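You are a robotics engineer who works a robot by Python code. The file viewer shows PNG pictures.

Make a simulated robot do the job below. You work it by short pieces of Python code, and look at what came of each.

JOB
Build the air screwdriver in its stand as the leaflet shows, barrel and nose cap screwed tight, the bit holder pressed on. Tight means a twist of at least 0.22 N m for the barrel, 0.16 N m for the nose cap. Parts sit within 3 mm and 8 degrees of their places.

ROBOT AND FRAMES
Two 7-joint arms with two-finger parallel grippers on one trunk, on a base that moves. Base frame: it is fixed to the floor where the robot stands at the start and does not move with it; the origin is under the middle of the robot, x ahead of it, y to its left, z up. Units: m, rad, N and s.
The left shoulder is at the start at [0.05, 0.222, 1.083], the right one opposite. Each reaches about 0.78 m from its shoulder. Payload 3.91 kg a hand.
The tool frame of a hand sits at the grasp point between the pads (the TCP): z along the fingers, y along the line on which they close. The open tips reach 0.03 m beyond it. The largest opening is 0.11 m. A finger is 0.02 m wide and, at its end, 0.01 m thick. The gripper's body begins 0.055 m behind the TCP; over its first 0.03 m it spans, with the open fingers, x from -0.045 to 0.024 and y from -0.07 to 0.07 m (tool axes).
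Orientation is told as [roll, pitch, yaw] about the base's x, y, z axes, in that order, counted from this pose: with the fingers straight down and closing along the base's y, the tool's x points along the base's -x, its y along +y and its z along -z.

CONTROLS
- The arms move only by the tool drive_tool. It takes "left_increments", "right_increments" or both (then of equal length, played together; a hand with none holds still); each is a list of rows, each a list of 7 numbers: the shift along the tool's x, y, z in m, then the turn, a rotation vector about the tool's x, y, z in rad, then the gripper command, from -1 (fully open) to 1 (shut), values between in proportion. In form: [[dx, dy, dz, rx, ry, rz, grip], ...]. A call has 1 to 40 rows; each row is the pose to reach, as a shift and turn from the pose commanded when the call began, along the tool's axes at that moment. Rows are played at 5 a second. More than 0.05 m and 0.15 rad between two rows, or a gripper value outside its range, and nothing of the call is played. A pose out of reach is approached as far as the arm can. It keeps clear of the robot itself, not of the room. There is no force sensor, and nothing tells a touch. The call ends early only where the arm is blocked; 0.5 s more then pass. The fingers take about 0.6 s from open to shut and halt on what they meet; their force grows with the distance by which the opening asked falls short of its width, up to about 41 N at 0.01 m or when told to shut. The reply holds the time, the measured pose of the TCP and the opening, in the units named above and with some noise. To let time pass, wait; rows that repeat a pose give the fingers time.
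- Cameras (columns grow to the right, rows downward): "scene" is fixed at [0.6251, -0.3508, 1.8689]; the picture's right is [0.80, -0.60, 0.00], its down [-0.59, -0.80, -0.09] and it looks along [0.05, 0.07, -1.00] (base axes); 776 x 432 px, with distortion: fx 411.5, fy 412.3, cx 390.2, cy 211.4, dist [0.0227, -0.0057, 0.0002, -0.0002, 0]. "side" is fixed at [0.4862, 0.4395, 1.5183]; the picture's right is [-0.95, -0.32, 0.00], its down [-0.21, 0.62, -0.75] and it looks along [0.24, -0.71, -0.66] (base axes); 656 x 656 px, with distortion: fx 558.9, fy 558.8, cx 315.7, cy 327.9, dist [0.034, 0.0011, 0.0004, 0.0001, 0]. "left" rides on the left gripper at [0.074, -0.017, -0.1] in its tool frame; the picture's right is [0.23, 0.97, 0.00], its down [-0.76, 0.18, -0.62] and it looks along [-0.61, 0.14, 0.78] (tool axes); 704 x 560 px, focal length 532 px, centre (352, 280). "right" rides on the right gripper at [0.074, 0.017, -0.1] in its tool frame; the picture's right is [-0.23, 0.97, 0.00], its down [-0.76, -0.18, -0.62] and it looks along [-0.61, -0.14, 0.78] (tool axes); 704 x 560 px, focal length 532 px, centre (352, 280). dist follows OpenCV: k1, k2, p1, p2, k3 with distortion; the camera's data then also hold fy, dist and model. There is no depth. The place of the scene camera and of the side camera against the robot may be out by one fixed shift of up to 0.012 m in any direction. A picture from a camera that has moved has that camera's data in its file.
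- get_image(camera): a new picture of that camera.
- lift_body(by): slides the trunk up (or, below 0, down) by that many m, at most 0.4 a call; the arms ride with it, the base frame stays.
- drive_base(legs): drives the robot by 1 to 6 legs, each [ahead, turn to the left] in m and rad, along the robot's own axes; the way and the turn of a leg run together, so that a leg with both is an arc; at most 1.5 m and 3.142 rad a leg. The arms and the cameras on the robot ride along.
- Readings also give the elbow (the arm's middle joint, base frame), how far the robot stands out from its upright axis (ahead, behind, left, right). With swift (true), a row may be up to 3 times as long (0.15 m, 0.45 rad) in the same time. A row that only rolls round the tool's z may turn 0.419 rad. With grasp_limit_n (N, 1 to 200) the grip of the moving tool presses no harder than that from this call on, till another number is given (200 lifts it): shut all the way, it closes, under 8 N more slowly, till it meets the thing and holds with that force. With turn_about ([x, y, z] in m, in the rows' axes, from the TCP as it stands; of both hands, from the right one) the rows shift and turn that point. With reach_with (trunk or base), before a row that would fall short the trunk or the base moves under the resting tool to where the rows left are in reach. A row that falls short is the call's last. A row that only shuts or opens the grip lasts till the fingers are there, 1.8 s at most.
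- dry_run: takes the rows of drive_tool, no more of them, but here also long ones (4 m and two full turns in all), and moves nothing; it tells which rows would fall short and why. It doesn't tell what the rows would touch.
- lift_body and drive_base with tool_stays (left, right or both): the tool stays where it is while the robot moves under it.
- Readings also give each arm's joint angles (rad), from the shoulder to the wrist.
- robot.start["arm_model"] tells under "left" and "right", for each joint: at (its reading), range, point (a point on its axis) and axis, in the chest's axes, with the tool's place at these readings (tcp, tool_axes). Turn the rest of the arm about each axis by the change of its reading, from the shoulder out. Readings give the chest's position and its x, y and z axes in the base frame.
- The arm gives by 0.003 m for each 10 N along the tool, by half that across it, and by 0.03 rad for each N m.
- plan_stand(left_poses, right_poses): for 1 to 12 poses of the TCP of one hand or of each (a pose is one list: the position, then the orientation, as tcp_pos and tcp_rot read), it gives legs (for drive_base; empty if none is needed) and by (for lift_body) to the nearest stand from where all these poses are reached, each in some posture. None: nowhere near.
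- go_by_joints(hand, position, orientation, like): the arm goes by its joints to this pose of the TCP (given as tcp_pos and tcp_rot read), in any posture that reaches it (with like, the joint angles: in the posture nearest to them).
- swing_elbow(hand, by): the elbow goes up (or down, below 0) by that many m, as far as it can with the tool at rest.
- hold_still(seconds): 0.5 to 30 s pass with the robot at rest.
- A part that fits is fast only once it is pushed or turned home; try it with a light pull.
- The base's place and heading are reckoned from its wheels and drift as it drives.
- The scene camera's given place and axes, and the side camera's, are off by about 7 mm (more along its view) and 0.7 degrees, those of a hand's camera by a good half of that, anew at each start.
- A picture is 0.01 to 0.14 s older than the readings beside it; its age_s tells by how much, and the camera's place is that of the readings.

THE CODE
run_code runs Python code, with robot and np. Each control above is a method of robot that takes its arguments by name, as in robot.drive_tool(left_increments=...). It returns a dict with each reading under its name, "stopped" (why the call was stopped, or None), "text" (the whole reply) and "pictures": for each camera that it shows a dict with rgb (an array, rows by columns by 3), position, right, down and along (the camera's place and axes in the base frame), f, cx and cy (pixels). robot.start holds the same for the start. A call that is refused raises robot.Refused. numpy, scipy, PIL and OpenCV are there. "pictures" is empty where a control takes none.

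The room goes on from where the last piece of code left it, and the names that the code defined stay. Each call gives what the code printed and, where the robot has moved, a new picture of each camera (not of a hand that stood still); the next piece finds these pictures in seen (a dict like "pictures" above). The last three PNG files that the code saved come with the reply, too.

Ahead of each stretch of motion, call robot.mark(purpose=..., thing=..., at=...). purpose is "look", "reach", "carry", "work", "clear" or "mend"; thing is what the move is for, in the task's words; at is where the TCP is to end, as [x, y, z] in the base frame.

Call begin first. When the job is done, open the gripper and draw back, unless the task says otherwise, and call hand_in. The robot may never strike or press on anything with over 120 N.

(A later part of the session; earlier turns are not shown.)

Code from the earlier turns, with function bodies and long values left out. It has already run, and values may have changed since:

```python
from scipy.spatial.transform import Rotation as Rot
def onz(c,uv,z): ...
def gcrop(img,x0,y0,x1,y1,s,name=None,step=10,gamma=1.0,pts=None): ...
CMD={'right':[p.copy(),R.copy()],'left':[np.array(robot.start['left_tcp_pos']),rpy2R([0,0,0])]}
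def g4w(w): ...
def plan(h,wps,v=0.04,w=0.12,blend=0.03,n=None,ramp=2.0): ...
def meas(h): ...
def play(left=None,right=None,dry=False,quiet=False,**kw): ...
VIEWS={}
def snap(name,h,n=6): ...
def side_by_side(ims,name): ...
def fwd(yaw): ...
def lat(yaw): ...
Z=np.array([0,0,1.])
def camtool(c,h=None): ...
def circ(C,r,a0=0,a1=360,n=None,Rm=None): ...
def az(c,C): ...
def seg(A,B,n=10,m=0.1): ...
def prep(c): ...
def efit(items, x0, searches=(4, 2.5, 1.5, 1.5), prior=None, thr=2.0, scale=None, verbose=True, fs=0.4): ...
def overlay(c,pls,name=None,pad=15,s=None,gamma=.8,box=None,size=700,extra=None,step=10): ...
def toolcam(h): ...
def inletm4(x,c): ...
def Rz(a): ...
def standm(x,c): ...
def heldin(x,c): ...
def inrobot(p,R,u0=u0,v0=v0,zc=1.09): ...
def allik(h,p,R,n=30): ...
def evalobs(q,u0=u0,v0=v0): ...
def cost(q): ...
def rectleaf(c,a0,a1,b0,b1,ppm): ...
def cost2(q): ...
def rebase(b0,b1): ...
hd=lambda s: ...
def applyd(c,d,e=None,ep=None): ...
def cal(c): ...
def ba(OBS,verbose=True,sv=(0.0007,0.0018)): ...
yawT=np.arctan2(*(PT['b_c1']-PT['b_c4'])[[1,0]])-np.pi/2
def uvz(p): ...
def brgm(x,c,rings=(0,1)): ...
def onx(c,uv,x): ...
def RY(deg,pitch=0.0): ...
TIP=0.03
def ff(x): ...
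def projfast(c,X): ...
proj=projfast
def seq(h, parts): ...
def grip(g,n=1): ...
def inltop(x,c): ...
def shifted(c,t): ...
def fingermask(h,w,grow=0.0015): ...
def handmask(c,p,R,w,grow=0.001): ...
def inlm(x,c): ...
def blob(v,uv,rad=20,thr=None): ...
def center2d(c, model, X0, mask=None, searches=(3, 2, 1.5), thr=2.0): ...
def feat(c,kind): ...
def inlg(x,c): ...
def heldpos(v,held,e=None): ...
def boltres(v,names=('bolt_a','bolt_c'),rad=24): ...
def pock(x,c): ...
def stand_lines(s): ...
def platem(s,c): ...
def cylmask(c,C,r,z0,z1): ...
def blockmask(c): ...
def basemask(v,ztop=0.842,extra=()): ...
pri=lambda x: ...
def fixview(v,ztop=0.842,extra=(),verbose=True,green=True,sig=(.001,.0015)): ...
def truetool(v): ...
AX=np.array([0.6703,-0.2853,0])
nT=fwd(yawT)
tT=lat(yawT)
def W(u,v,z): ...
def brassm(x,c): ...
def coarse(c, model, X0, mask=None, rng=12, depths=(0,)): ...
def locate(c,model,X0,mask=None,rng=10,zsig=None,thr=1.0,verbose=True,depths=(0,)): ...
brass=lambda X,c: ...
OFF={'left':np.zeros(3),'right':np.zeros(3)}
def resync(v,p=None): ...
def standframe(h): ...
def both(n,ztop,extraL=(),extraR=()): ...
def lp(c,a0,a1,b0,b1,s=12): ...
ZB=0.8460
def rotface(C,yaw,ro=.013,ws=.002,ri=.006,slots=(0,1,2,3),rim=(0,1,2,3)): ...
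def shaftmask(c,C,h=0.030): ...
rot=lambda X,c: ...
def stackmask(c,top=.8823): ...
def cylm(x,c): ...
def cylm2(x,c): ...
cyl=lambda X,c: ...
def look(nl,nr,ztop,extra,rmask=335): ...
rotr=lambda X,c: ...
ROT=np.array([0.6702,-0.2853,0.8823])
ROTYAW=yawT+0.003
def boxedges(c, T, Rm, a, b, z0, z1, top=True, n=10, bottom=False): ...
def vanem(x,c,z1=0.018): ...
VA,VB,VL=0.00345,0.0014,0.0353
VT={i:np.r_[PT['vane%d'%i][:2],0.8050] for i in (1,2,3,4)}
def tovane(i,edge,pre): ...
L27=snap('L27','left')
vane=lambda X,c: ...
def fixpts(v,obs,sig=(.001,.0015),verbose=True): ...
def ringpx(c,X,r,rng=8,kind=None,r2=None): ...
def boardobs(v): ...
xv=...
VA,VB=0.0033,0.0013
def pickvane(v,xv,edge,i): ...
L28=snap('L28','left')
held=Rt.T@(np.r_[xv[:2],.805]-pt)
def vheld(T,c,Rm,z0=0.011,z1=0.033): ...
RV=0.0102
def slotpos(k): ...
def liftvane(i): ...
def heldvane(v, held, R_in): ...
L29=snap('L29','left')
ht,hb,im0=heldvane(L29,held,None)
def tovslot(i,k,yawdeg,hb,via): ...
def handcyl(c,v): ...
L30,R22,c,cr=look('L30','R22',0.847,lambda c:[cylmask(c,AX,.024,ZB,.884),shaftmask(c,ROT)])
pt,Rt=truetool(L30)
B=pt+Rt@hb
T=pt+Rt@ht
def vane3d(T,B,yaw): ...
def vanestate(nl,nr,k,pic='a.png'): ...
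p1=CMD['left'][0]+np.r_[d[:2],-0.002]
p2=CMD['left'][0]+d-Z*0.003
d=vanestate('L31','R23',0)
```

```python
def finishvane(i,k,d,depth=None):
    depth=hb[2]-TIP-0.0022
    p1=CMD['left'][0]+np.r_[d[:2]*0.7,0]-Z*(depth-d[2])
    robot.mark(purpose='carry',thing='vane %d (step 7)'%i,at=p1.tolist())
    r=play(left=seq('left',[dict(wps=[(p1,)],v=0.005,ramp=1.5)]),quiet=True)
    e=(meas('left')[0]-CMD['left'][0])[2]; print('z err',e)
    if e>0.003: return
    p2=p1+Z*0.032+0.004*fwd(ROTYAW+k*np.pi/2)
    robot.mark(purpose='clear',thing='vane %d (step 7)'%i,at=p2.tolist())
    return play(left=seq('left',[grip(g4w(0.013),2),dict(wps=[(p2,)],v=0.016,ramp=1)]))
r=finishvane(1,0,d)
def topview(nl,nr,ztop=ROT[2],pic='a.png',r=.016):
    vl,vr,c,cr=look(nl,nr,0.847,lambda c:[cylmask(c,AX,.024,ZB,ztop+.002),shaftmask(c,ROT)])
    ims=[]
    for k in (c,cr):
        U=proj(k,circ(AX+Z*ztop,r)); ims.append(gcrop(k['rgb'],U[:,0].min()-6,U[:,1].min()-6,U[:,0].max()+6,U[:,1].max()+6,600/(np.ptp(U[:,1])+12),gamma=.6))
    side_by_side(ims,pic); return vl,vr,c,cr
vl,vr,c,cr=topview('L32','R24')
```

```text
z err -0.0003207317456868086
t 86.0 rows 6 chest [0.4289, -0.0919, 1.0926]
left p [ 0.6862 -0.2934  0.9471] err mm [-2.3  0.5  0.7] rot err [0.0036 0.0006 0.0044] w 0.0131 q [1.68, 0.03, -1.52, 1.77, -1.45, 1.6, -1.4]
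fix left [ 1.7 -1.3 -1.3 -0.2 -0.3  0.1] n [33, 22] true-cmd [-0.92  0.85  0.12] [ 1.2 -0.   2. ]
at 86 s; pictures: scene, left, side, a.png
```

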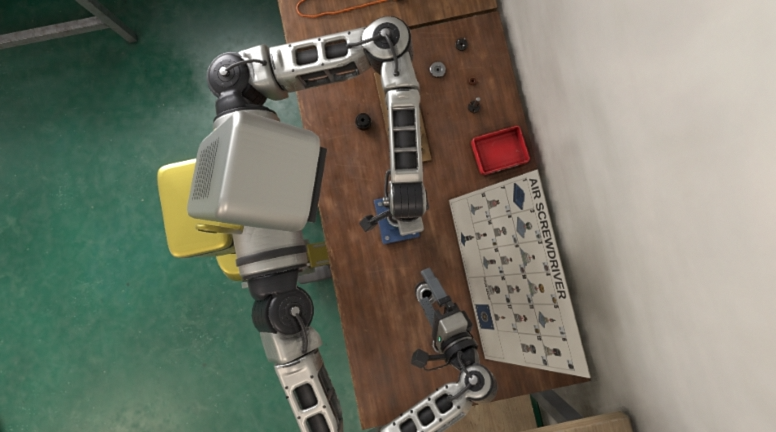

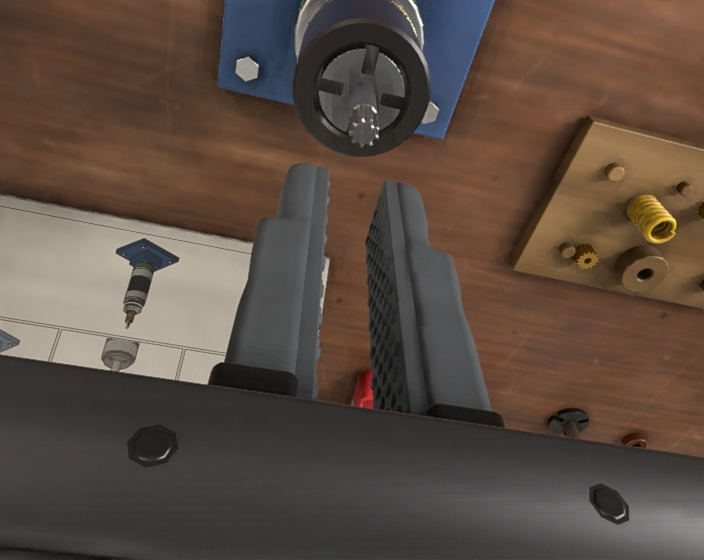

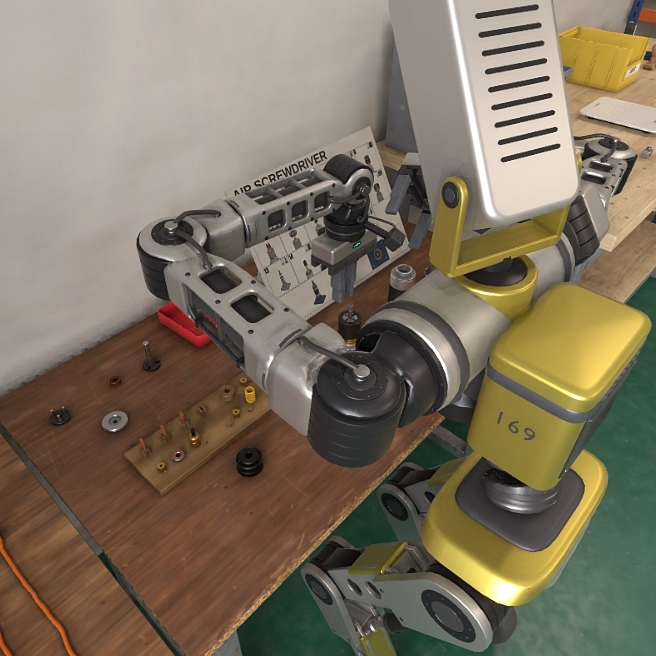

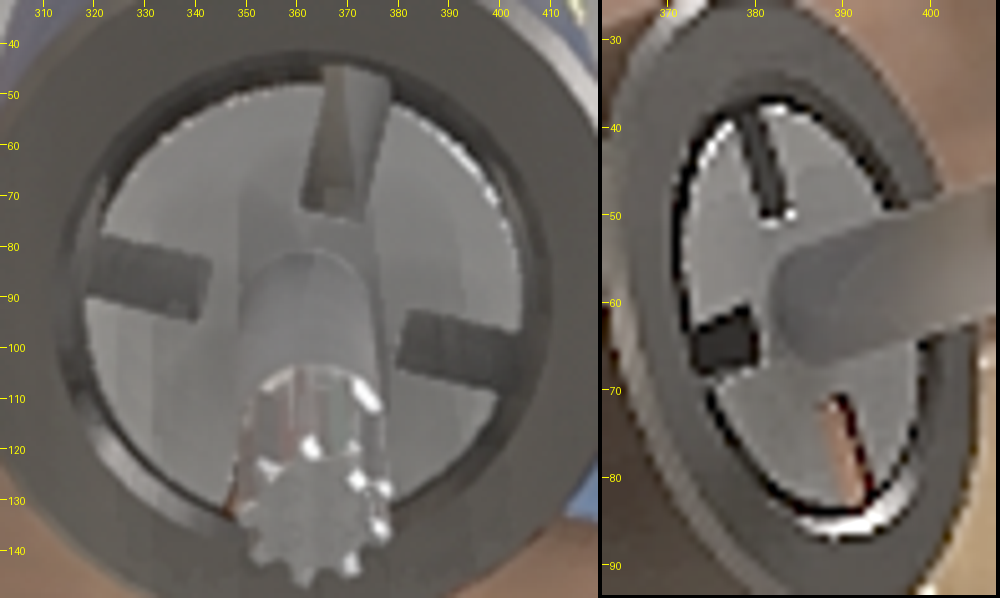

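```python
def checkrotor(c):
    global ROT,ROTYAW
    x=efit([(c,lambda x,c:rotface(np.r_[x[:2],ROT[2]],x[2],ws=.00195),[shaftmask(c,ROT)]+fingermask('left',c['w']))],[*ROT[:2],ROTYAW],searches=(2.5,2,1.5),scale=[1e-3]*2+[.02],thr=.8,verbose=False)
    print('rotor shift mm',((x[:2]-AX[:2])*1000).round(2),'yaw deg',np.degrees(x[2]-yawT).round(2),'n',efit.obs[0][2].sum()); return x
def findvane(v,i):
    c=fixpts(v,boardobs(v))
    X=coarse(feat(c,'red'),lambda X,c:boxedges(c,X,Rz(yawT),VA,VB,0.002,0.018),VT[i],fingermask('left',v['w'],.0003),rng=10); X=onz(c,proj(c,X),.805)
    m=lambda x,c:boxedges(c,np.r_[x[:2],.805],Rz(yawT)@Rot.from_rotvec([x[2],0,0]).as_matrix(),VA,VB,0.002,0.018)
    x=efit([(c,m)],[*X[:2],0],searches=(2.5,2,1.5),scale=[1e-3]*2+[.03],thr=1)
    print('vane at',uvz(np.r_[x[:2],.805]),'lean deg',np.degrees(x[2]).round(1))
    ok=efit.obs[0][2].sum()>=33 and np.linalg.norm(x[:2]-VT[i][:2])<0.002 and abs(x[2])<0.04
    return x,ok,overlay(c,m(x,c),size=600,pad=20,gamma=.6)
checkrotor(c)
r=tovane(2,1,[])
v=snap('L33','left'); xv,ok,imA=findvane(v,2)
if ok:
    r=pickvane(v,xv,1,2); v=snap('L34','left'); c=fixpts(v,boardobs(v))
    pt,Rt=truetool(v); held=Rt.T@(np.r_[xv[:2],.805]-pt); print('held',held*1000)
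    r=liftvane(2); v=snap('L35','left'); ht,hb,imB=heldvane(v,held,None)
    side_by_side([imA,imB],'b.png')
    r=tovslot(2,1,90,hb,lambda ph,R_:[(ph+0.015*nT+0.06*tT+Z*0.025,RY(78))])
    d=vanestate('L36','R25',1); checkrotor(cal(VIEWS['L36']))
else: imA.save('b.png')
```

```text
rotor shift mm [-0.27  0.13] yaw deg 0.21 n 71
t 88.9 rows 12 chest [0.4292, -0.0908, 1.0962]
left p [ 0.8927 -0.0557  0.839 ] err mm [-2.5 -0.7 -1. ] rot err [ 0.0054 -0.0003  0.0054] w 0.0131 q [1.46, 0.96, -1.66, 1.95, -1.7, 1.43, -2.14]
fixpts [-0.6 -0.   0.   0.5  0.  -0.7] res [ 0.6 -0.2 -0.8  0.8  0.  -0.3] true-cmd [-1.66 -0.94 -0.48]
n [38] of [38] med 0.23 x [0.8894, -0.0527, -0.0087] sd mm [0.05, 0.04, 5.57]
vane at [0.8283 0.3282 0.805 ] lean deg -0.5
shift [  1.5   0.6 -13.5]
t 90.8 rows 6 chest [0.4292, -0.0908, 1.0962]
left p [ 0.8933 -0.055   0.8258] err mm [-1.8  0.4 -0.2] rot err [ 0.0032 -0.0026 -0.0006] w 0.0021 q [1.43, 0.96, -1.67, 1.94, -1.73, 1.4, -2.15]
fixpts [-0.3 -1.6  0.5 -0.2 -0.   0.3] res [ 0.4 -0.1 -0.5  0.1] true-cmd [-0.57  0.2  -0.49]
held [ 5.66965640e+00 -4.99088278e-03  2.05199106e+01]
t 92.3 rows 5 chest [0.4292, -0.0908, 1.0961]
left p [ 0.8944 -0.0532  0.8671] err mm [-0.7  2.2  1.1] rot err [ 0.005  -0.0012 -0.0016] w 0.0021 q [1.5, 0.98, -1.61, 1.96, -1.65, 1.49, -2.15]
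top [5.55 0.15] bottom [ 5.72 -0.07]
t 95.8 rows 16 chest [0.4308, -0.0923, 1.0946]
left p [ 0.674  -0.2706  0.9432] err mm [-2.8  0.2  1.6] rot err [ 0.0022  0.0023 -0.0014] w 0.0021 q [1.71, 0.08, -1.56, 1.88, -1.43, 1.55, 0.23]
fix left [-0.8  1.1 -1.   0.2  0.5 -0.1] n [26, 18] true-cmd [-1.02  0.63  0.24] [ 1.1  2.7 -2.7]
to slot: radial -0.13 tangential -1.37 z -3.74
rotor shift mm [-0.34  0.23] yaw deg -0.08 n 71
at 96 s; pictures: scene, left, side, b.png, a.png
```

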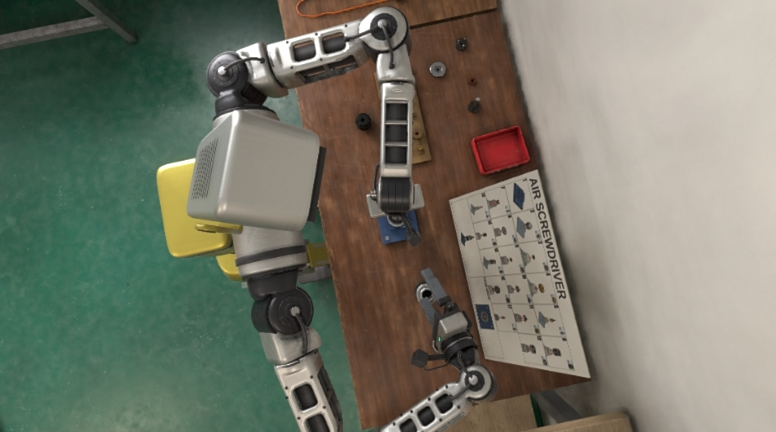

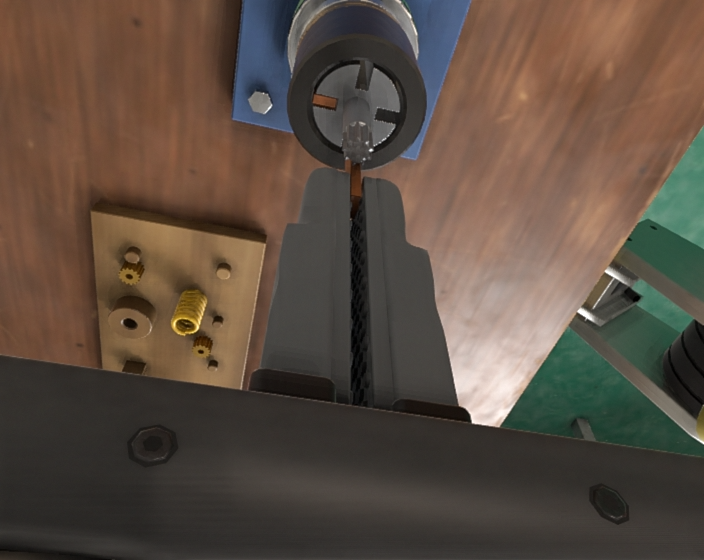

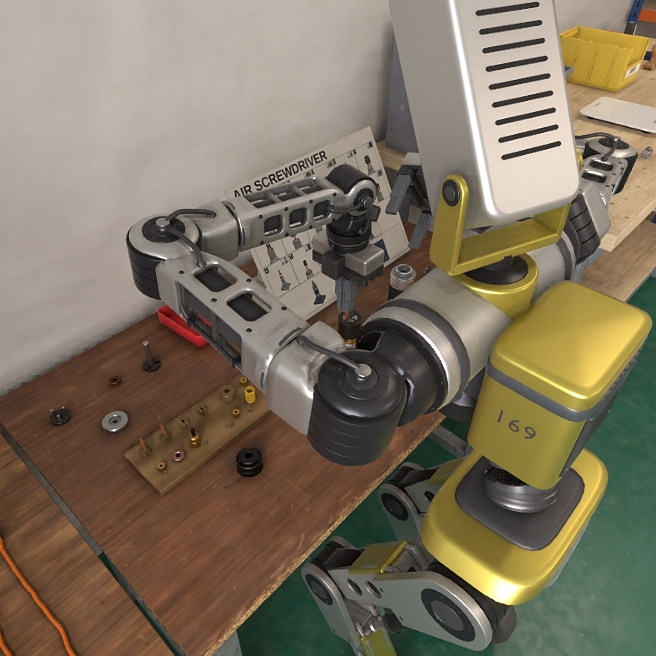

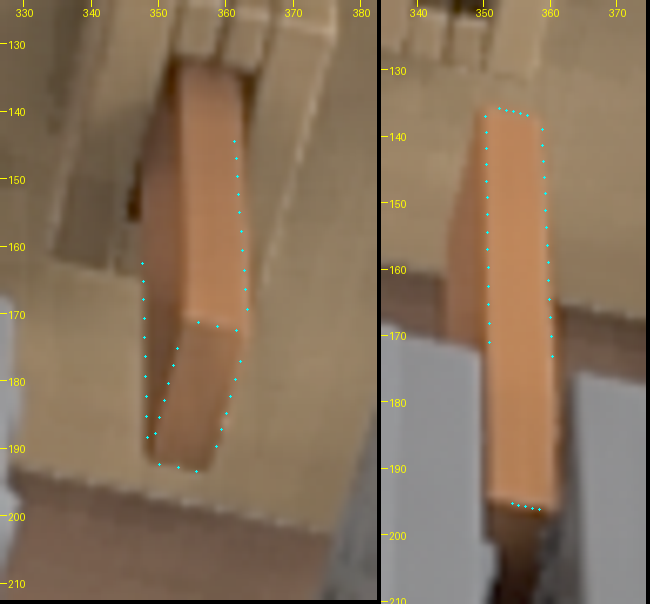

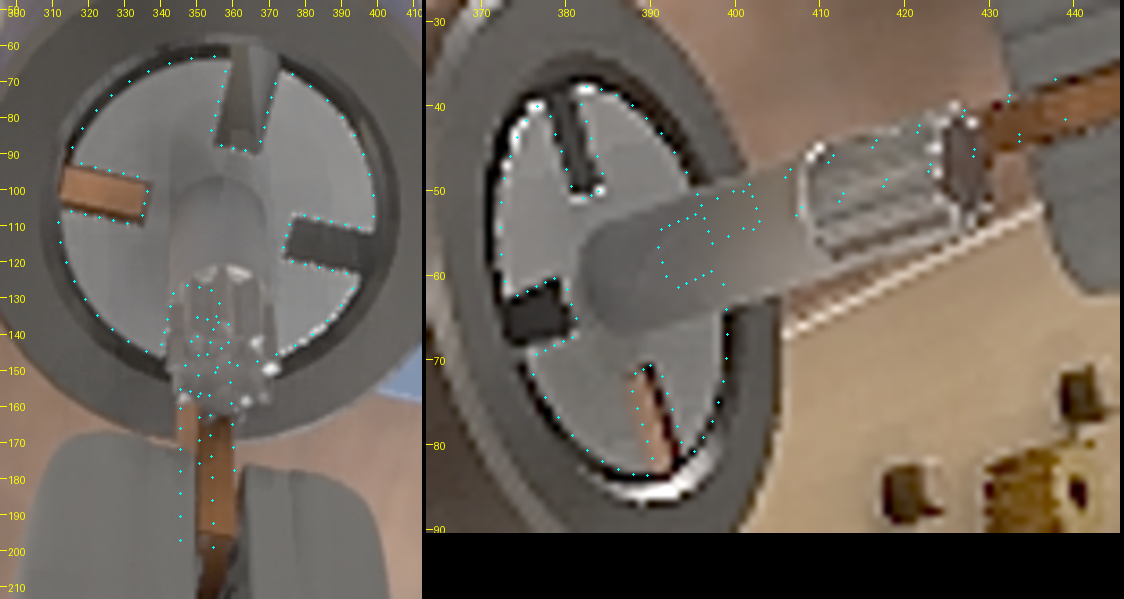

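```python
def vanestate(nl,nr,k,pic='a.png',fresh=True):
    if fresh: vl,vr,c,cr=look(nl,nr,0.847,lambda c:[cylmask(c,AX,.024,ZB,.884),shaftmask(c,ROT)])
    else: vl=VIEWS[nl]; c=cal(vl); cr=cal(VIEWS[nr])
    x=checkrotor(c); pt,Rt=truetool(vl); B=pt+Rt@hb; T=pt+Rt@ht; yaw=(x[2]+ROTYAW)/2+k*np.pi/2; C=np.r_[x[:2],ROT[2]]
    d=C+RV*fwd(yaw)-B; print('to slot: radial %.2f tangential %.2f z %.2f'%(d@fwd(yaw)*1e3,d@lat(yaw)*1e3,d[2]*1e3))
    if pic: side_by_side([overlay(c,vane3d(T,B,yaw)+rotface(C,x[2]),size=600,gamma=.6),overlay(cr,vane3d(T,B,yaw)+rotface(ROT,ROTYAW),size=700,pad=8,gamma=.6)],pic)
    return d
NV=[40]
def nm():
    NV[0]+=1; return 'L%d'%NV[0],'R%d'%NV[0]
def align_and_enter(i,k,d):
    yaw=ROTYAW+k*np.pi/2
    for it in range(3):
        if abs(d@lat(yaw))<0.0004 and abs(d@fwd(yaw))<0.00055: break
        p1=CMD['left'][0]+np.r_[d[:2],min(0,d[2]+0.0013)]
        robot.mark(purpose='carry',thing='vane %d (step 7)'%i,at=p1.tolist())
        play(left=plan('left',[(p1,)],v=0.0015,ramp=1),quiet=True); d=vanestate(*nm(),k,pic=None)
    else: return d,False
    p1=CMD['left'][0]+np.r_[d[:2],d[2]*0.5]; p2=CMD['left'][0]+d-Z*0.004
    robot.mark(purpose='carry',thing='vane %d (step 7)'%i,at=p2.tolist())
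    play(left=plan('left',[(p1,),(p2,)],v=[0.0015,0.002],blend=0,ramp=1),quiet=True); d=vanestate(*nm(),k)
    return d,d[2]>0.003
d=vanestate('L36','R25',1,pic=None,fresh=False)
d,ok=align_and_enter(2,1,d); print(ok)
```

```text
rotor shift mm [-0.34  0.23] yaw deg -0.08 n 71
to slot: radial -0.02 tangential -1.08 z -3.74
fix left [ 0.2  0.2  0.2  0.2  0.1 -0.7] n [26, 18] true-cmd [-0.66  1.14 -0.1 ] [-0.5  1.6 -3.3]
rotor shift mm [-0.47  0.24] yaw deg -0.06 n 71
to slot: radial -0.60 tangential 0.34 z -0.96
fix left [ 0.3  1.  -0.8  0.2 -0.  -0.1] n [26, 18] true-cmd [-0.52  0.74 -0.28] [ 1.3  3.  -5.3]
rotor shift mm [-0.31  0.22] yaw deg -0.13 n 71
to slot: radial 0.29 tangential 0.01 z -0.77
fix left [ 1.1  0.6 -0.5  0.2 -0.1 -0.5] n [28, 18] true-cmd [-1.04  0.45 -0.53] [ 2.2  3.  -3.4]
rotor shift mm [-0.32  0.04] yaw deg -0.0 n 71
to slot: radial 0.27 tangential -0.42 z 4.25
True
at 98 s; pictures: scene, left, side, a.png
```

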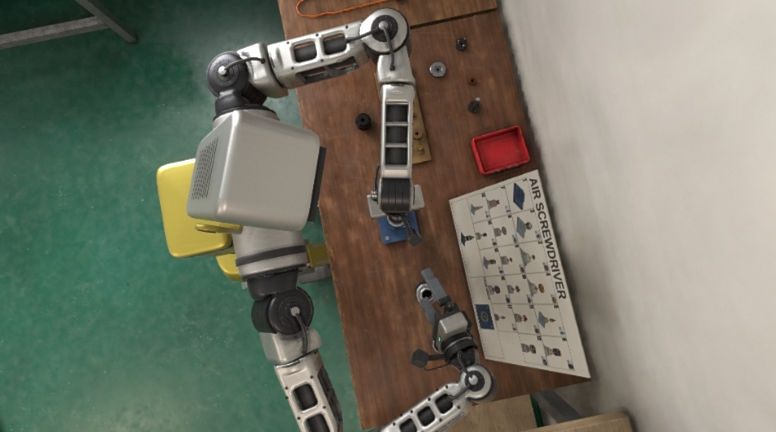

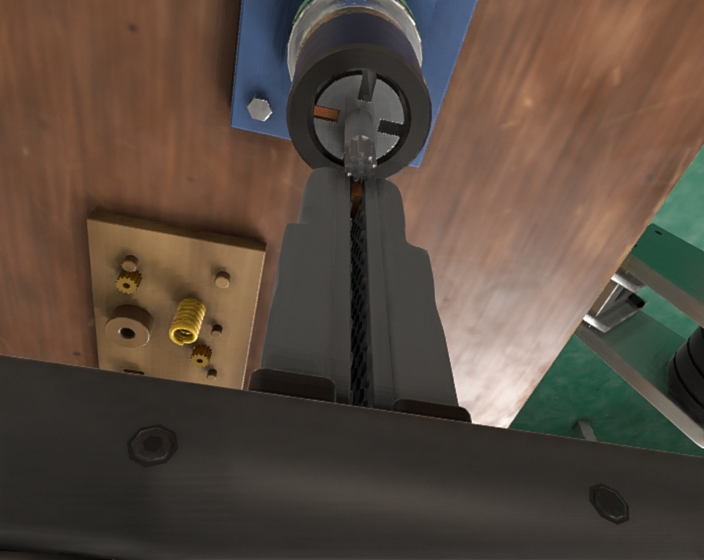

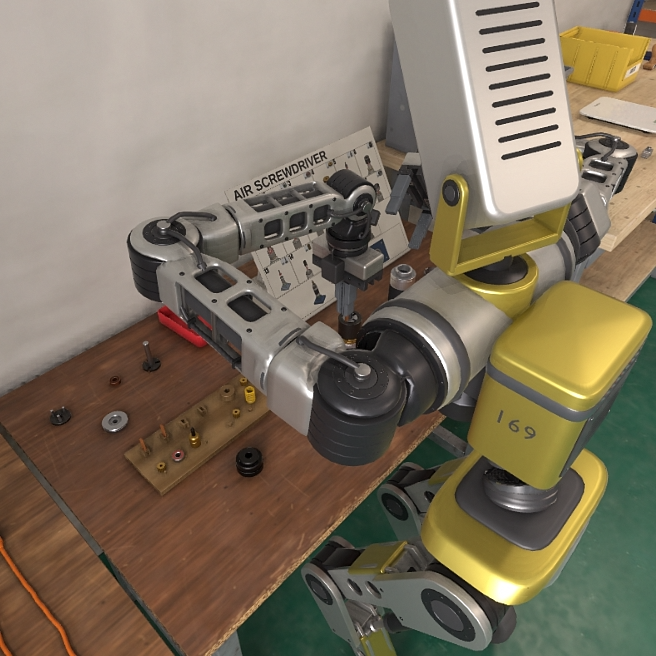

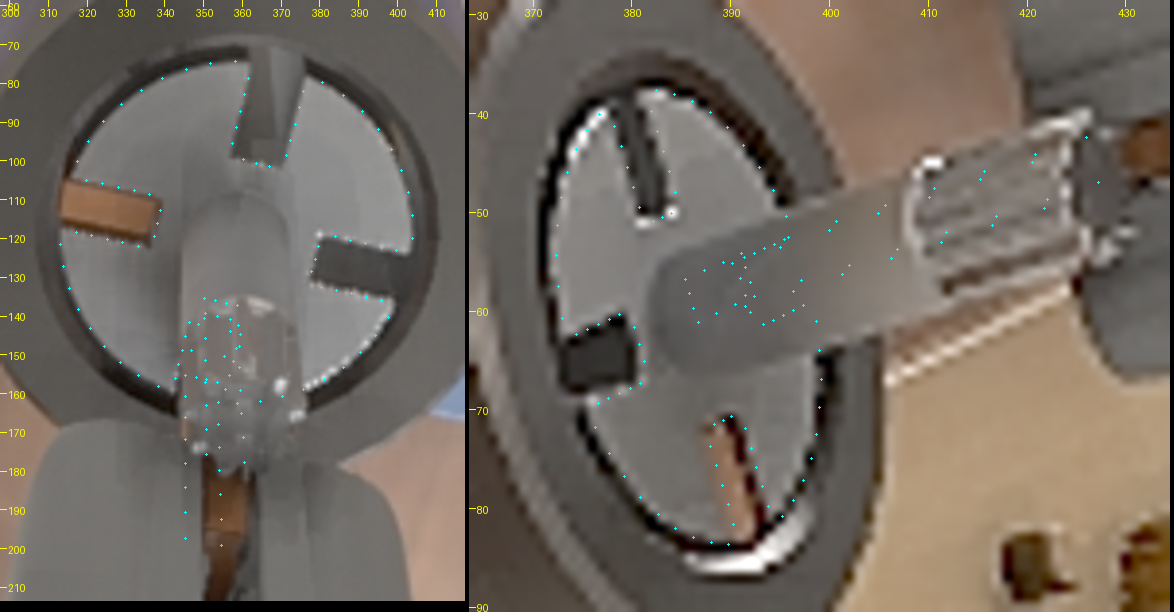

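```python
r=finishvane(2,1,d)
vl,vr,c,cr=topview(*nm(),pic='c.png'); checkrotor(c)
def fetchvane(i,edge):
    r=tovane(i,edge,[])
    v=snap(nm()[0],'left'); xv,ok,imA=findvane(v,i)
    if not ok: imA.save('b.png'); return None
    r=pickvane(v,xv,edge,i); v=snap(nm()[0],'left'); c=fixpts(v,boardobs(v))
    pt,Rt=truetool(v); held=Rt.T@(np.r_[xv[:2],.805]-pt); print('held',held*1000)
    return held,imA
out=fetchvane(3,1)
if out:
    held,imA=out
    r=liftvane(3); v=snap(nm()[0],'left'); ht,hb,imB=heldvane(v,held,None)
    side_by_side([imA,imB],'b.png')
    R_=RY(-90); ph=slotpos(3)+Z*0.0035-R_@hb
    play(left=plan('left',[(ph+0.03*nT+0.07*tT+Z*0.03,RY(-70)),(ph+Z*.012,R_),(ph-Z*.03,R_)],w=.14),dry=True)
```

```text
z err -0.00033361787876295956
t 101.7 rows 6 chest [0.4308, -0.0922, 1.0946]
left p [ 0.679  -0.2672  0.9472] err mm [-0.4  0.6  0.2] rot err [ 0.0004  0.0031 -0.0034] w 0.013 q [1.72, 0.09, -1.55, 1.89, -1.42, 1.56, 0.22]
fix left [ 0.6 -0.5  0.3 -0.2 -0.  -0.6] n [28, 18] true-cmd [-0.18  1.73 -0.49] [ 1.1  3.2 -3.6]
rotor shift mm [-0.18  0.2 ] yaw deg -0.41 n 71
t 105.3 rows 16 chest [0.4294, -0.0911, 1.0895]
left p [ 0.9079 -0.0201  0.8412] err mm [-3.3  0.8  1.2] rot err [-0.0027  0.0013  0.0034] w 0.013 q [1.52, 1.07, -1.7, 1.94, -1.66, 1.41, -2.26]
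fixpts [-0.3 -0.2 -0.1 -0.1  0.1  0. ] res [-0. -0.] true-cmd [-1.14  0.65  0.22]
n [38] of [38] med 0.16 x [0.9058, -0.0182, -0.0083] sd mm [0.05, 0.04, 5.29]
vane at [0.8285 0.3664 0.805 ] lean deg -0.5
shift [  1.4  -0.7 -14.2]
t 107.0 rows 6 chest [0.4294, -0.0911, 1.0895]
left p [ 0.9095 -0.0201  0.8265] err mm [-2.   0.8  0.5] rot err [-0.0027  0.0013  0.0044] w 0.0018 q [1.48, 1.06, -1.71, 1.93, -1.69, 1.38, -2.26]
fixpts [ 0.2  0.8  0.2  0.2 -0.1  0. ] res [0. 0.] true-cmd [-0.66  0.22 -1.3 ]
held [ 5.56323237  0.18355209 19.71400025]
t 108.3 rows 5 chest [0.4294, -0.0911, 1.0895]
left p [ 0.9113 -0.0211  0.8657] err mm [-0.2 -0.2 -0.3] rot err [-0.0045  0.0021  0.0044] w 0.0024 q [1.55, 1.08, -1.66, 1.95, -1.61, 1.47, -2.26]
top [5.73 0.03] bottom [5.74 0.08]
15 rows; every row is in reach
at 108 s; pictures: scene, left, side, c.png, b.png
```

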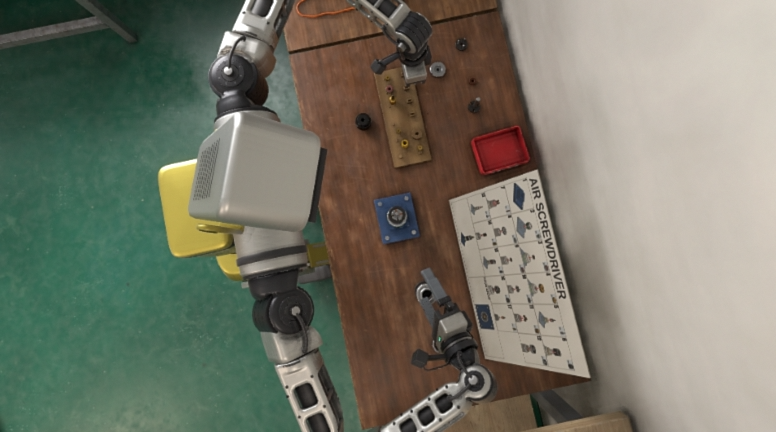

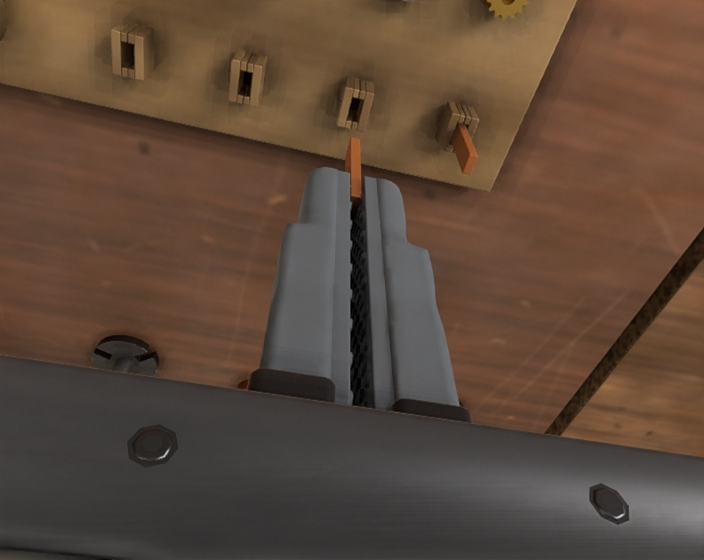

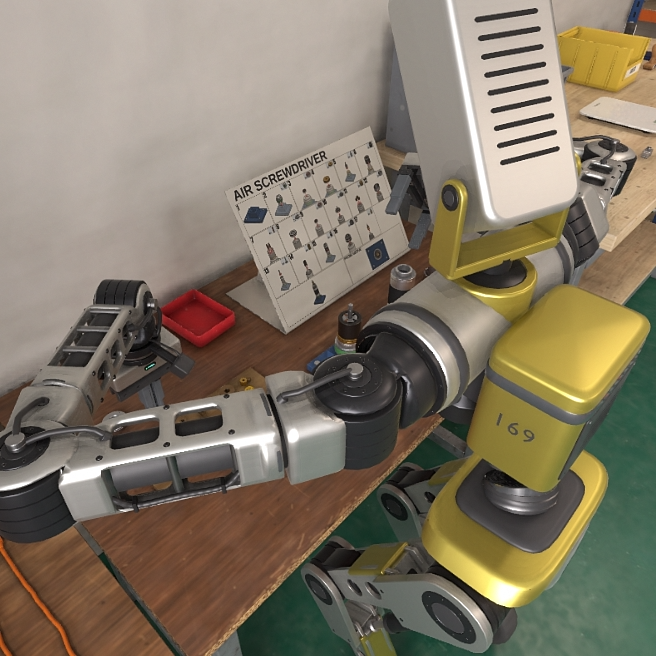

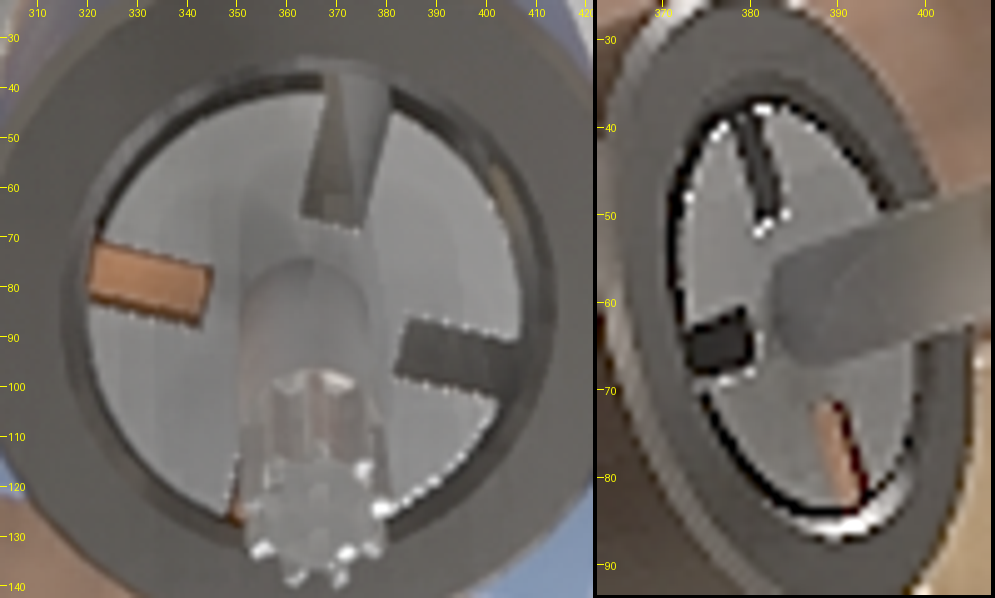

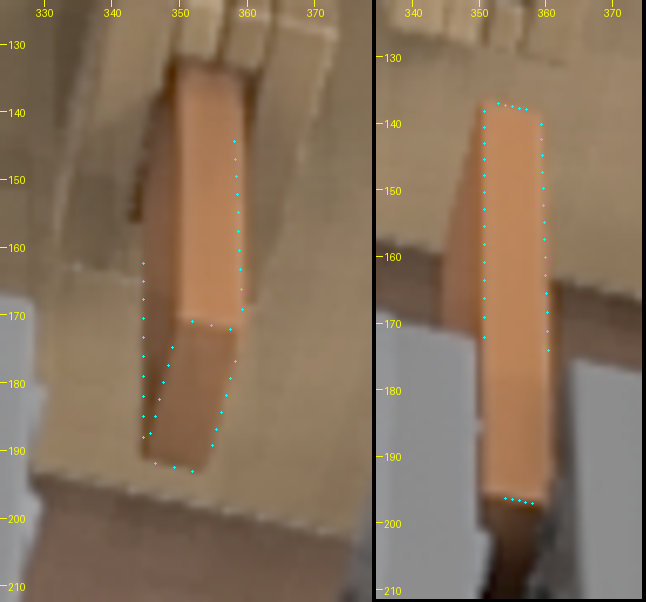

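```python
hb=hb+np.array([-0.00015,0,0.0004]); ht=ht+np.array([-0.0002,0,0.0004])
def shaftclear(pl,pts):
    m=1
    for a,b in zip(pl[:-1],pl[1:]):
        for s in np.linspace(0,1,6):
            P=(a[0]+pts@a[1].T)*(1-s)+(b[0]+pts@b[1].T)*s; k=P[:,2]<0.913
            if k.any(): m=min(m,np.linalg.norm(P[k,:2]-AX[:2],axis=1).min()-0.0042)
    return m
def vanepts(hb): return np.array([hb+[sx*VA,sy*VB,0] for sx in(-1,0,1) for sy in(-1,1)]+[[sx*.01,y,.03] for sx in(-1,0,1) for y in(-.011,-.001,.001,.011)])
def tovslot(i,k,yawdeg,hb,via,blend):
    standframe('left'); R_=Rz(ROTYAW-yawT)@RY(yawdeg); out=fwd(ROTYAW+k*np.pi/2)
    ph=slotpos(k)+Z*0.0035-R_@hb
    robot.mark(purpose='carry',thing='vane %d (step 7)'%i,at=ph.tolist())
    wps=via(ph,R_)+[(ph+out*0.001+Z*0.012,R_),(ph,R_)]
    pl=plan('left',wps,v=[0.045]+[0.025]*(len(wps)-3)+[0.015,0.008],w=0.14,blend=blend+[0.005])
    cl=shaftclear(pl,vanepts(hb)); print('clearance to shaft',cl)
    assert cl>0.0012
    return play(left=pl)
r=tovslot(3,3,-90,hb,lambda ph,R_:[(ph+0.05*nT+0.06*tT+Z*0.025,RY(-68)),(ph+0.022*nT-0.003*tT+Z*0.016,R_)],[0.03,0.012])
d=vanestate(*nm(),3)
```

```text
clearance to shaft 0.0016883011131074988
t 112.1 rows 17 chest [0.4294, -0.0916, 1.0973]
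left p [ 0.6612 -0.2985  0.9418] err mm [-2.3  1.1  0.6] rot err [-0.0024  0.0044  0.0022] w 0.0024 q [1.65, -0.03, -1.52, 1.78, -1.48, 1.6, -2.9]
fix left [-0.5 -0.9  0.  -0.2  0.3  0.3] n [26, 18] true-cmd [-1.35 -0.3  -0.43] [-4.   3.2  1.8]
rotor shift mm [-0.21  0.01] yaw deg -0.33 n 71
to slot: radial -1.08 tangential 1.02 z -3.04
at 112 s; pictures: scene, left, side, a.png
```

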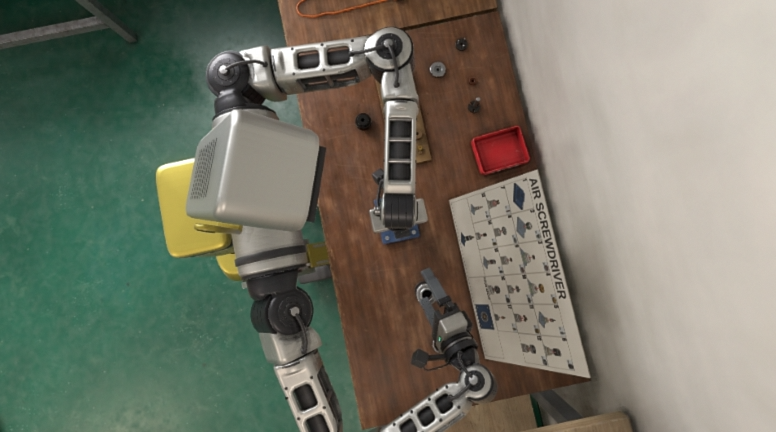

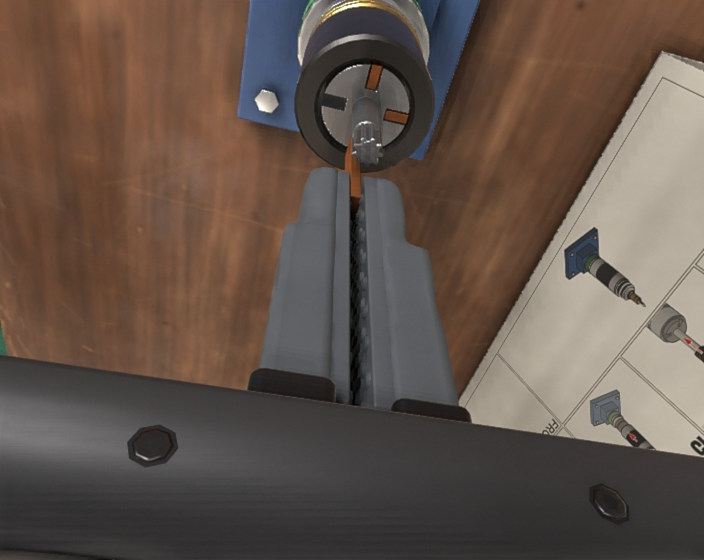

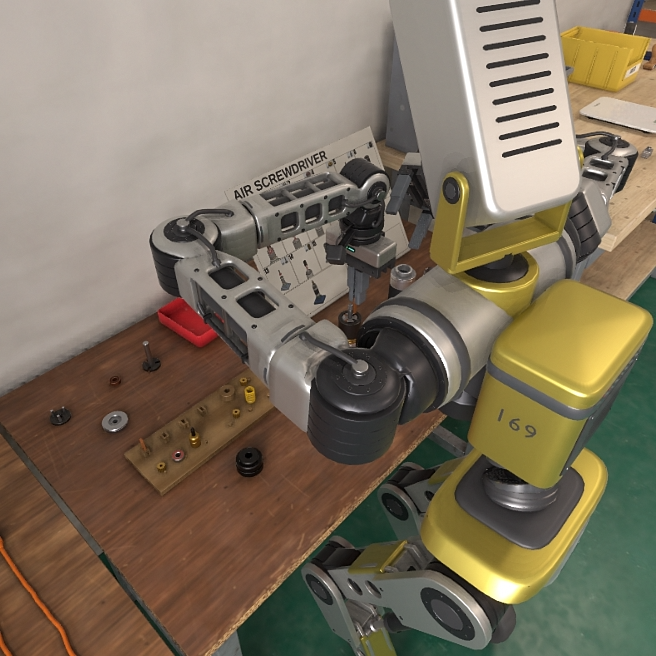

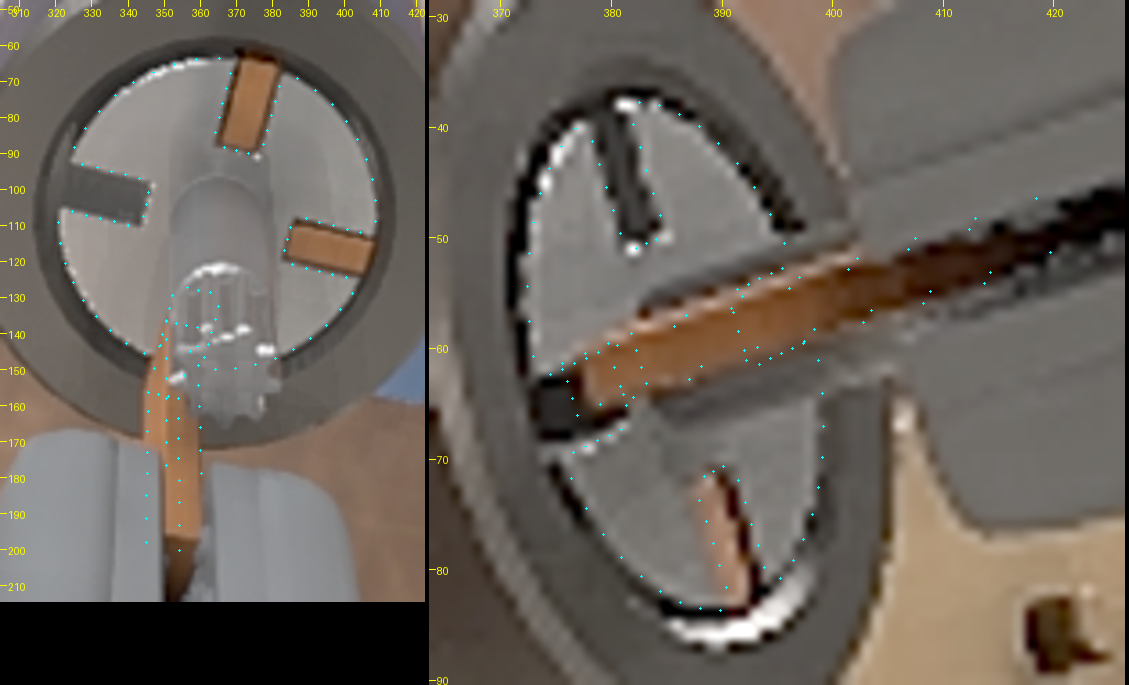

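```python
hb=hb-np.array([-0.00025,0,0.0005]); ht=ht-np.array([-0.0003,0,0.0005])
n='%d'%NV[0]; d=vanestate('L'+n,'R'+n,3,pic=None,fresh=False)
d,ok=align_and_enter(3,3,d); print(ok)
```

```text
rotor shift mm [-0.21  0.01] yaw deg -0.33 n 71
to slot: radial -0.83 tangential 1.02 z -3.54
fix left [ 0.6 -1.1 -0.4 -0.2 -0.3  0.1] n [26, 18] true-cmd [-0.7  -0.28  0.3 ] [-3.1  5.9  4.3]
rotor shift mm [0.1  0.01] yaw deg -0.17 n 71
to slot: radial 0.13 tangential -0.12 z -2.03
fix left [ 1.  -1.6  0.4 -0.4 -0.3  0.1] n [27, 18] true-cmd [-0.96 -0.43 -1.11] [-3.9  2.7  3.3]
rotor shift mm [-0.27 -0.04] yaw deg -0.2 n 71
to slot: radial -0.00 tangential -0.32 z 5.41
True
at 114 s; pictures: scene, left, side, a.png
```

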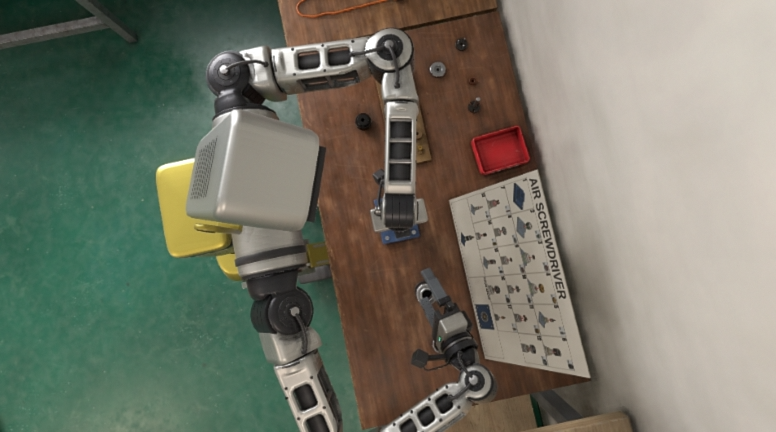

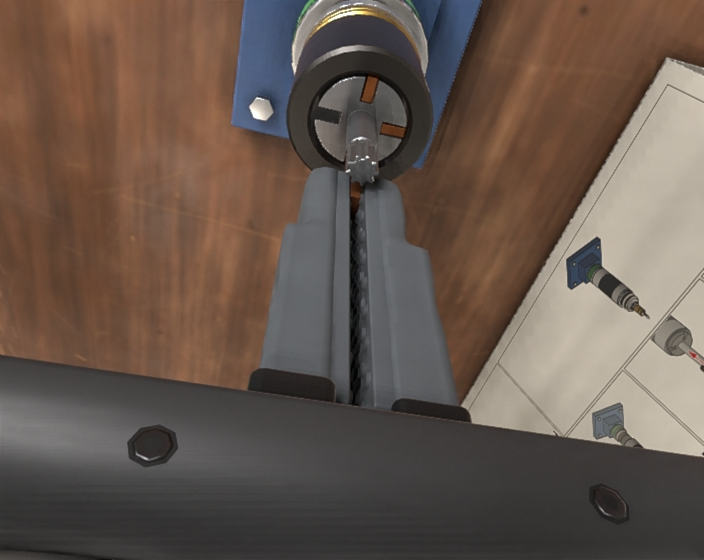

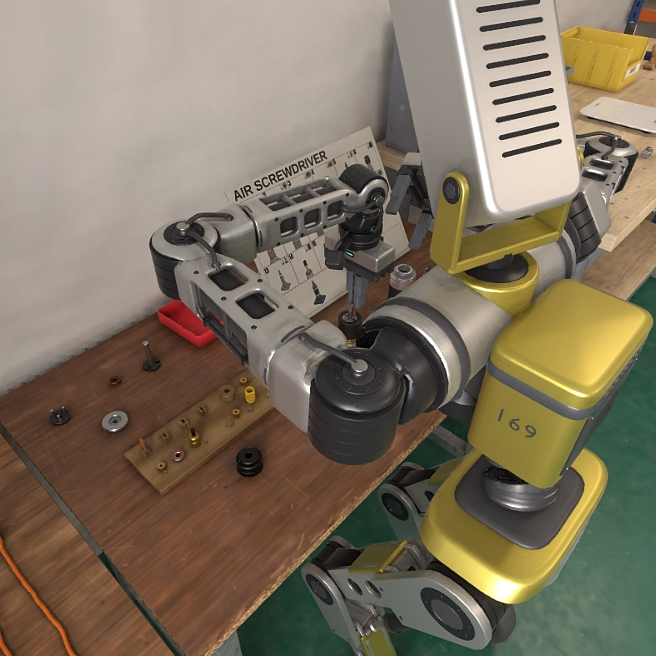

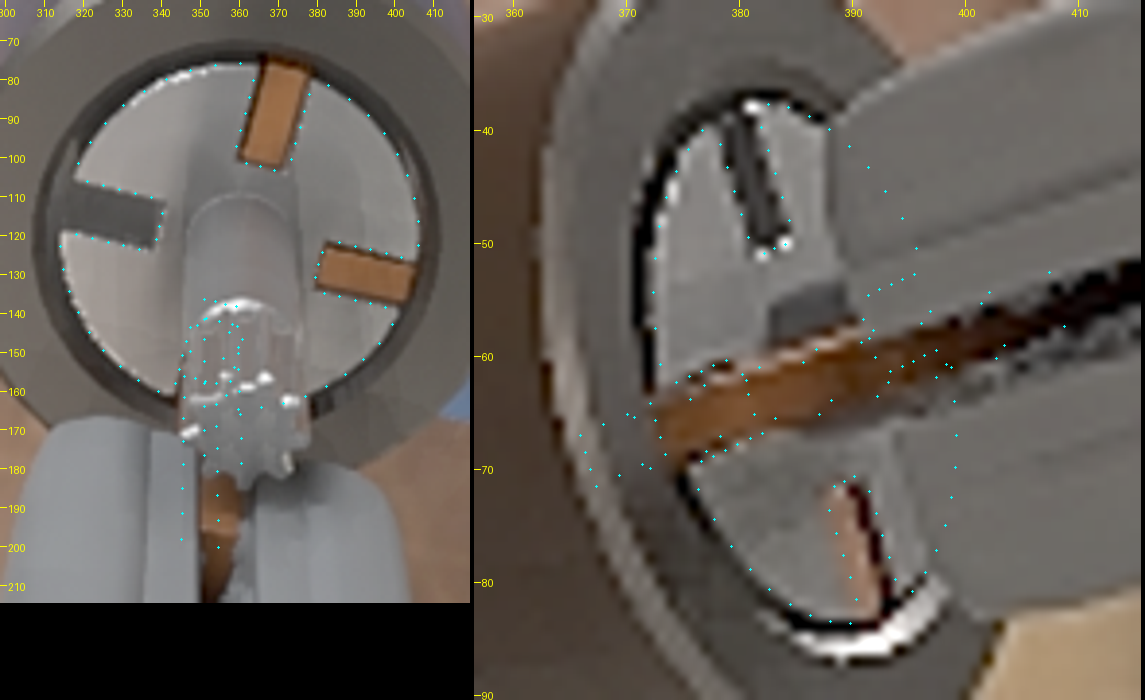

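```python
r=finishvane(3,3,d)
vl,vr,c,cr=topview(*nm(),pic='c.png'); checkrotor(c)
p0=CMD['left'][0]
r=tovane(4,-1,[(p0+Z*0.015+0.05*tT+0.015*nT,RY(-75))])
v=snap(nm()[0],'left'); xv,ok,imA=findvane(v,4); imA.save('b.png')
if ok:
    r=pickvane(v,xv,-1,4); v=snap(nm()[0],'left'); c=fixpts(v,boardobs(v))
    pt,Rt=truetool(v); held=Rt.T@(np.r_[xv[:2],.805]-pt); print('held',held*1000)
    ht=np.array([held[0],0,held[2]]); hb=ht+[0,0,VL]
    p0=CMD['left'][0]-OFF['left']
    standframe('left'); R_=Rz(ROTYAW-yawT)@RY(0); ph=slotpos(2)+Z*0.0035-R_@hb
    robot.mark(purpose='carry',thing='vane 4 (step 7)',at=ph.tolist())
    pl=plan('left',[(p0+Z*0.016,),(p0+Z*0.06,),(ph-0.012*nT+0.06*tT+Z*0.025,R_),(ph-0.003*nT+Z*0.014,R_),(ph,R_)],v=[0.008,0.025,0.045,0.02,0.008],blend=[0,0.025,0.03,0.006])
    cl=shaftclear(pl,vanepts(hb)); print('clearance',cl)
    if cl>0.0012:
        r=play(left=pl); d=vanestate(*nm(),2)
```

```text
z err -0.000433325570830867
t 117.5 rows 6 chest [0.4294, -0.0916, 1.0973]
left p [ 0.6605 -0.3024  0.9478] err mm [-2.2  0.5  0.2] rot err [0.     0.     0.0012] w 0.0132 q [1.66, -0.04, -1.51, 1.76, -1.47, 1.61, -2.91]
fix left [ 0.1 -0.7  1.1 -0.3 -0.1  0.1] n [24, 18] true-cmd [-1.43 -0.63  0.1 ] [ 0.4 -0.7  2.8]
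rotor shift mm [-0.29 -0.06] yaw deg -0.15 n 71
t 121.0 rows 16 chest [0.4295, -0.0916, 1.097]
left p [0.9136 0.0209 0.8391] err mm [-2.4  2.1 -0.9] rot err [-0.0036  0.0017 -0.0046] w 0.0132 q [1.44, 1.19, -1.64, 1.96, -1.69, 1.41, -2.37]
fixpts [-1.   0.1 -0.2  0.   0.3  0. ] res [-0. -0.] true-cmd [-0.94  1.13 -1.26]
n [37] of [38] med 0.26 x [0.9217, 0.0165, -0.0035] sd mm [0.07, 0.05, 7.4]
vane at [0.8283 0.4045 0.805 ] lean deg -0.2
shift [  0.9  -0.8 -12.7]
t 122.8 rows 6 chest [0.4295, -0.0915, 1.097]
left p [0.9157 0.0189 0.8265] err mm [-0.3 -0.2  0.5] rot err [-0.0019  0.0031  0.0034] w 0.0017 q [1.41, 1.18, -1.65, 1.94, -1.71, 1.38, -2.36]
fixpts [-0.  -0.1 -0.  -0.   0.  -0. ] res [-0. -0.] true-cmd [-0.09 -1.19  0.18]
held [-5.93206687  1.12644017 21.16515202]
clearance 0.0020961305808861767
t 127.1 rows 19 chest [0.4296, -0.092, 1.098]
left p [ 0.6532 -0.2774  0.9419] err mm [-2.4  1.1 -0.4] rot err [-0.0019  0.0031  0.0004] w 0.0023 q [1.69, 0.01, -1.55, 1.88, -1.45, 1.56, -1.28]
fix left [ 1.5 -0.5 -0.6 -1.1 -1.   0.2] n [50, 51] true-cmd [-0.84 -0.33 -0.72] [-0.8  2.2  1. ]
rotor shift mm [-0.37  0.25] yaw deg 0.16 n 1
to slot: radial -0.36 tangential -0.86 z -2.77
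at 127 s; pictures: scene, left, side, c.png, b.png, a.png
```

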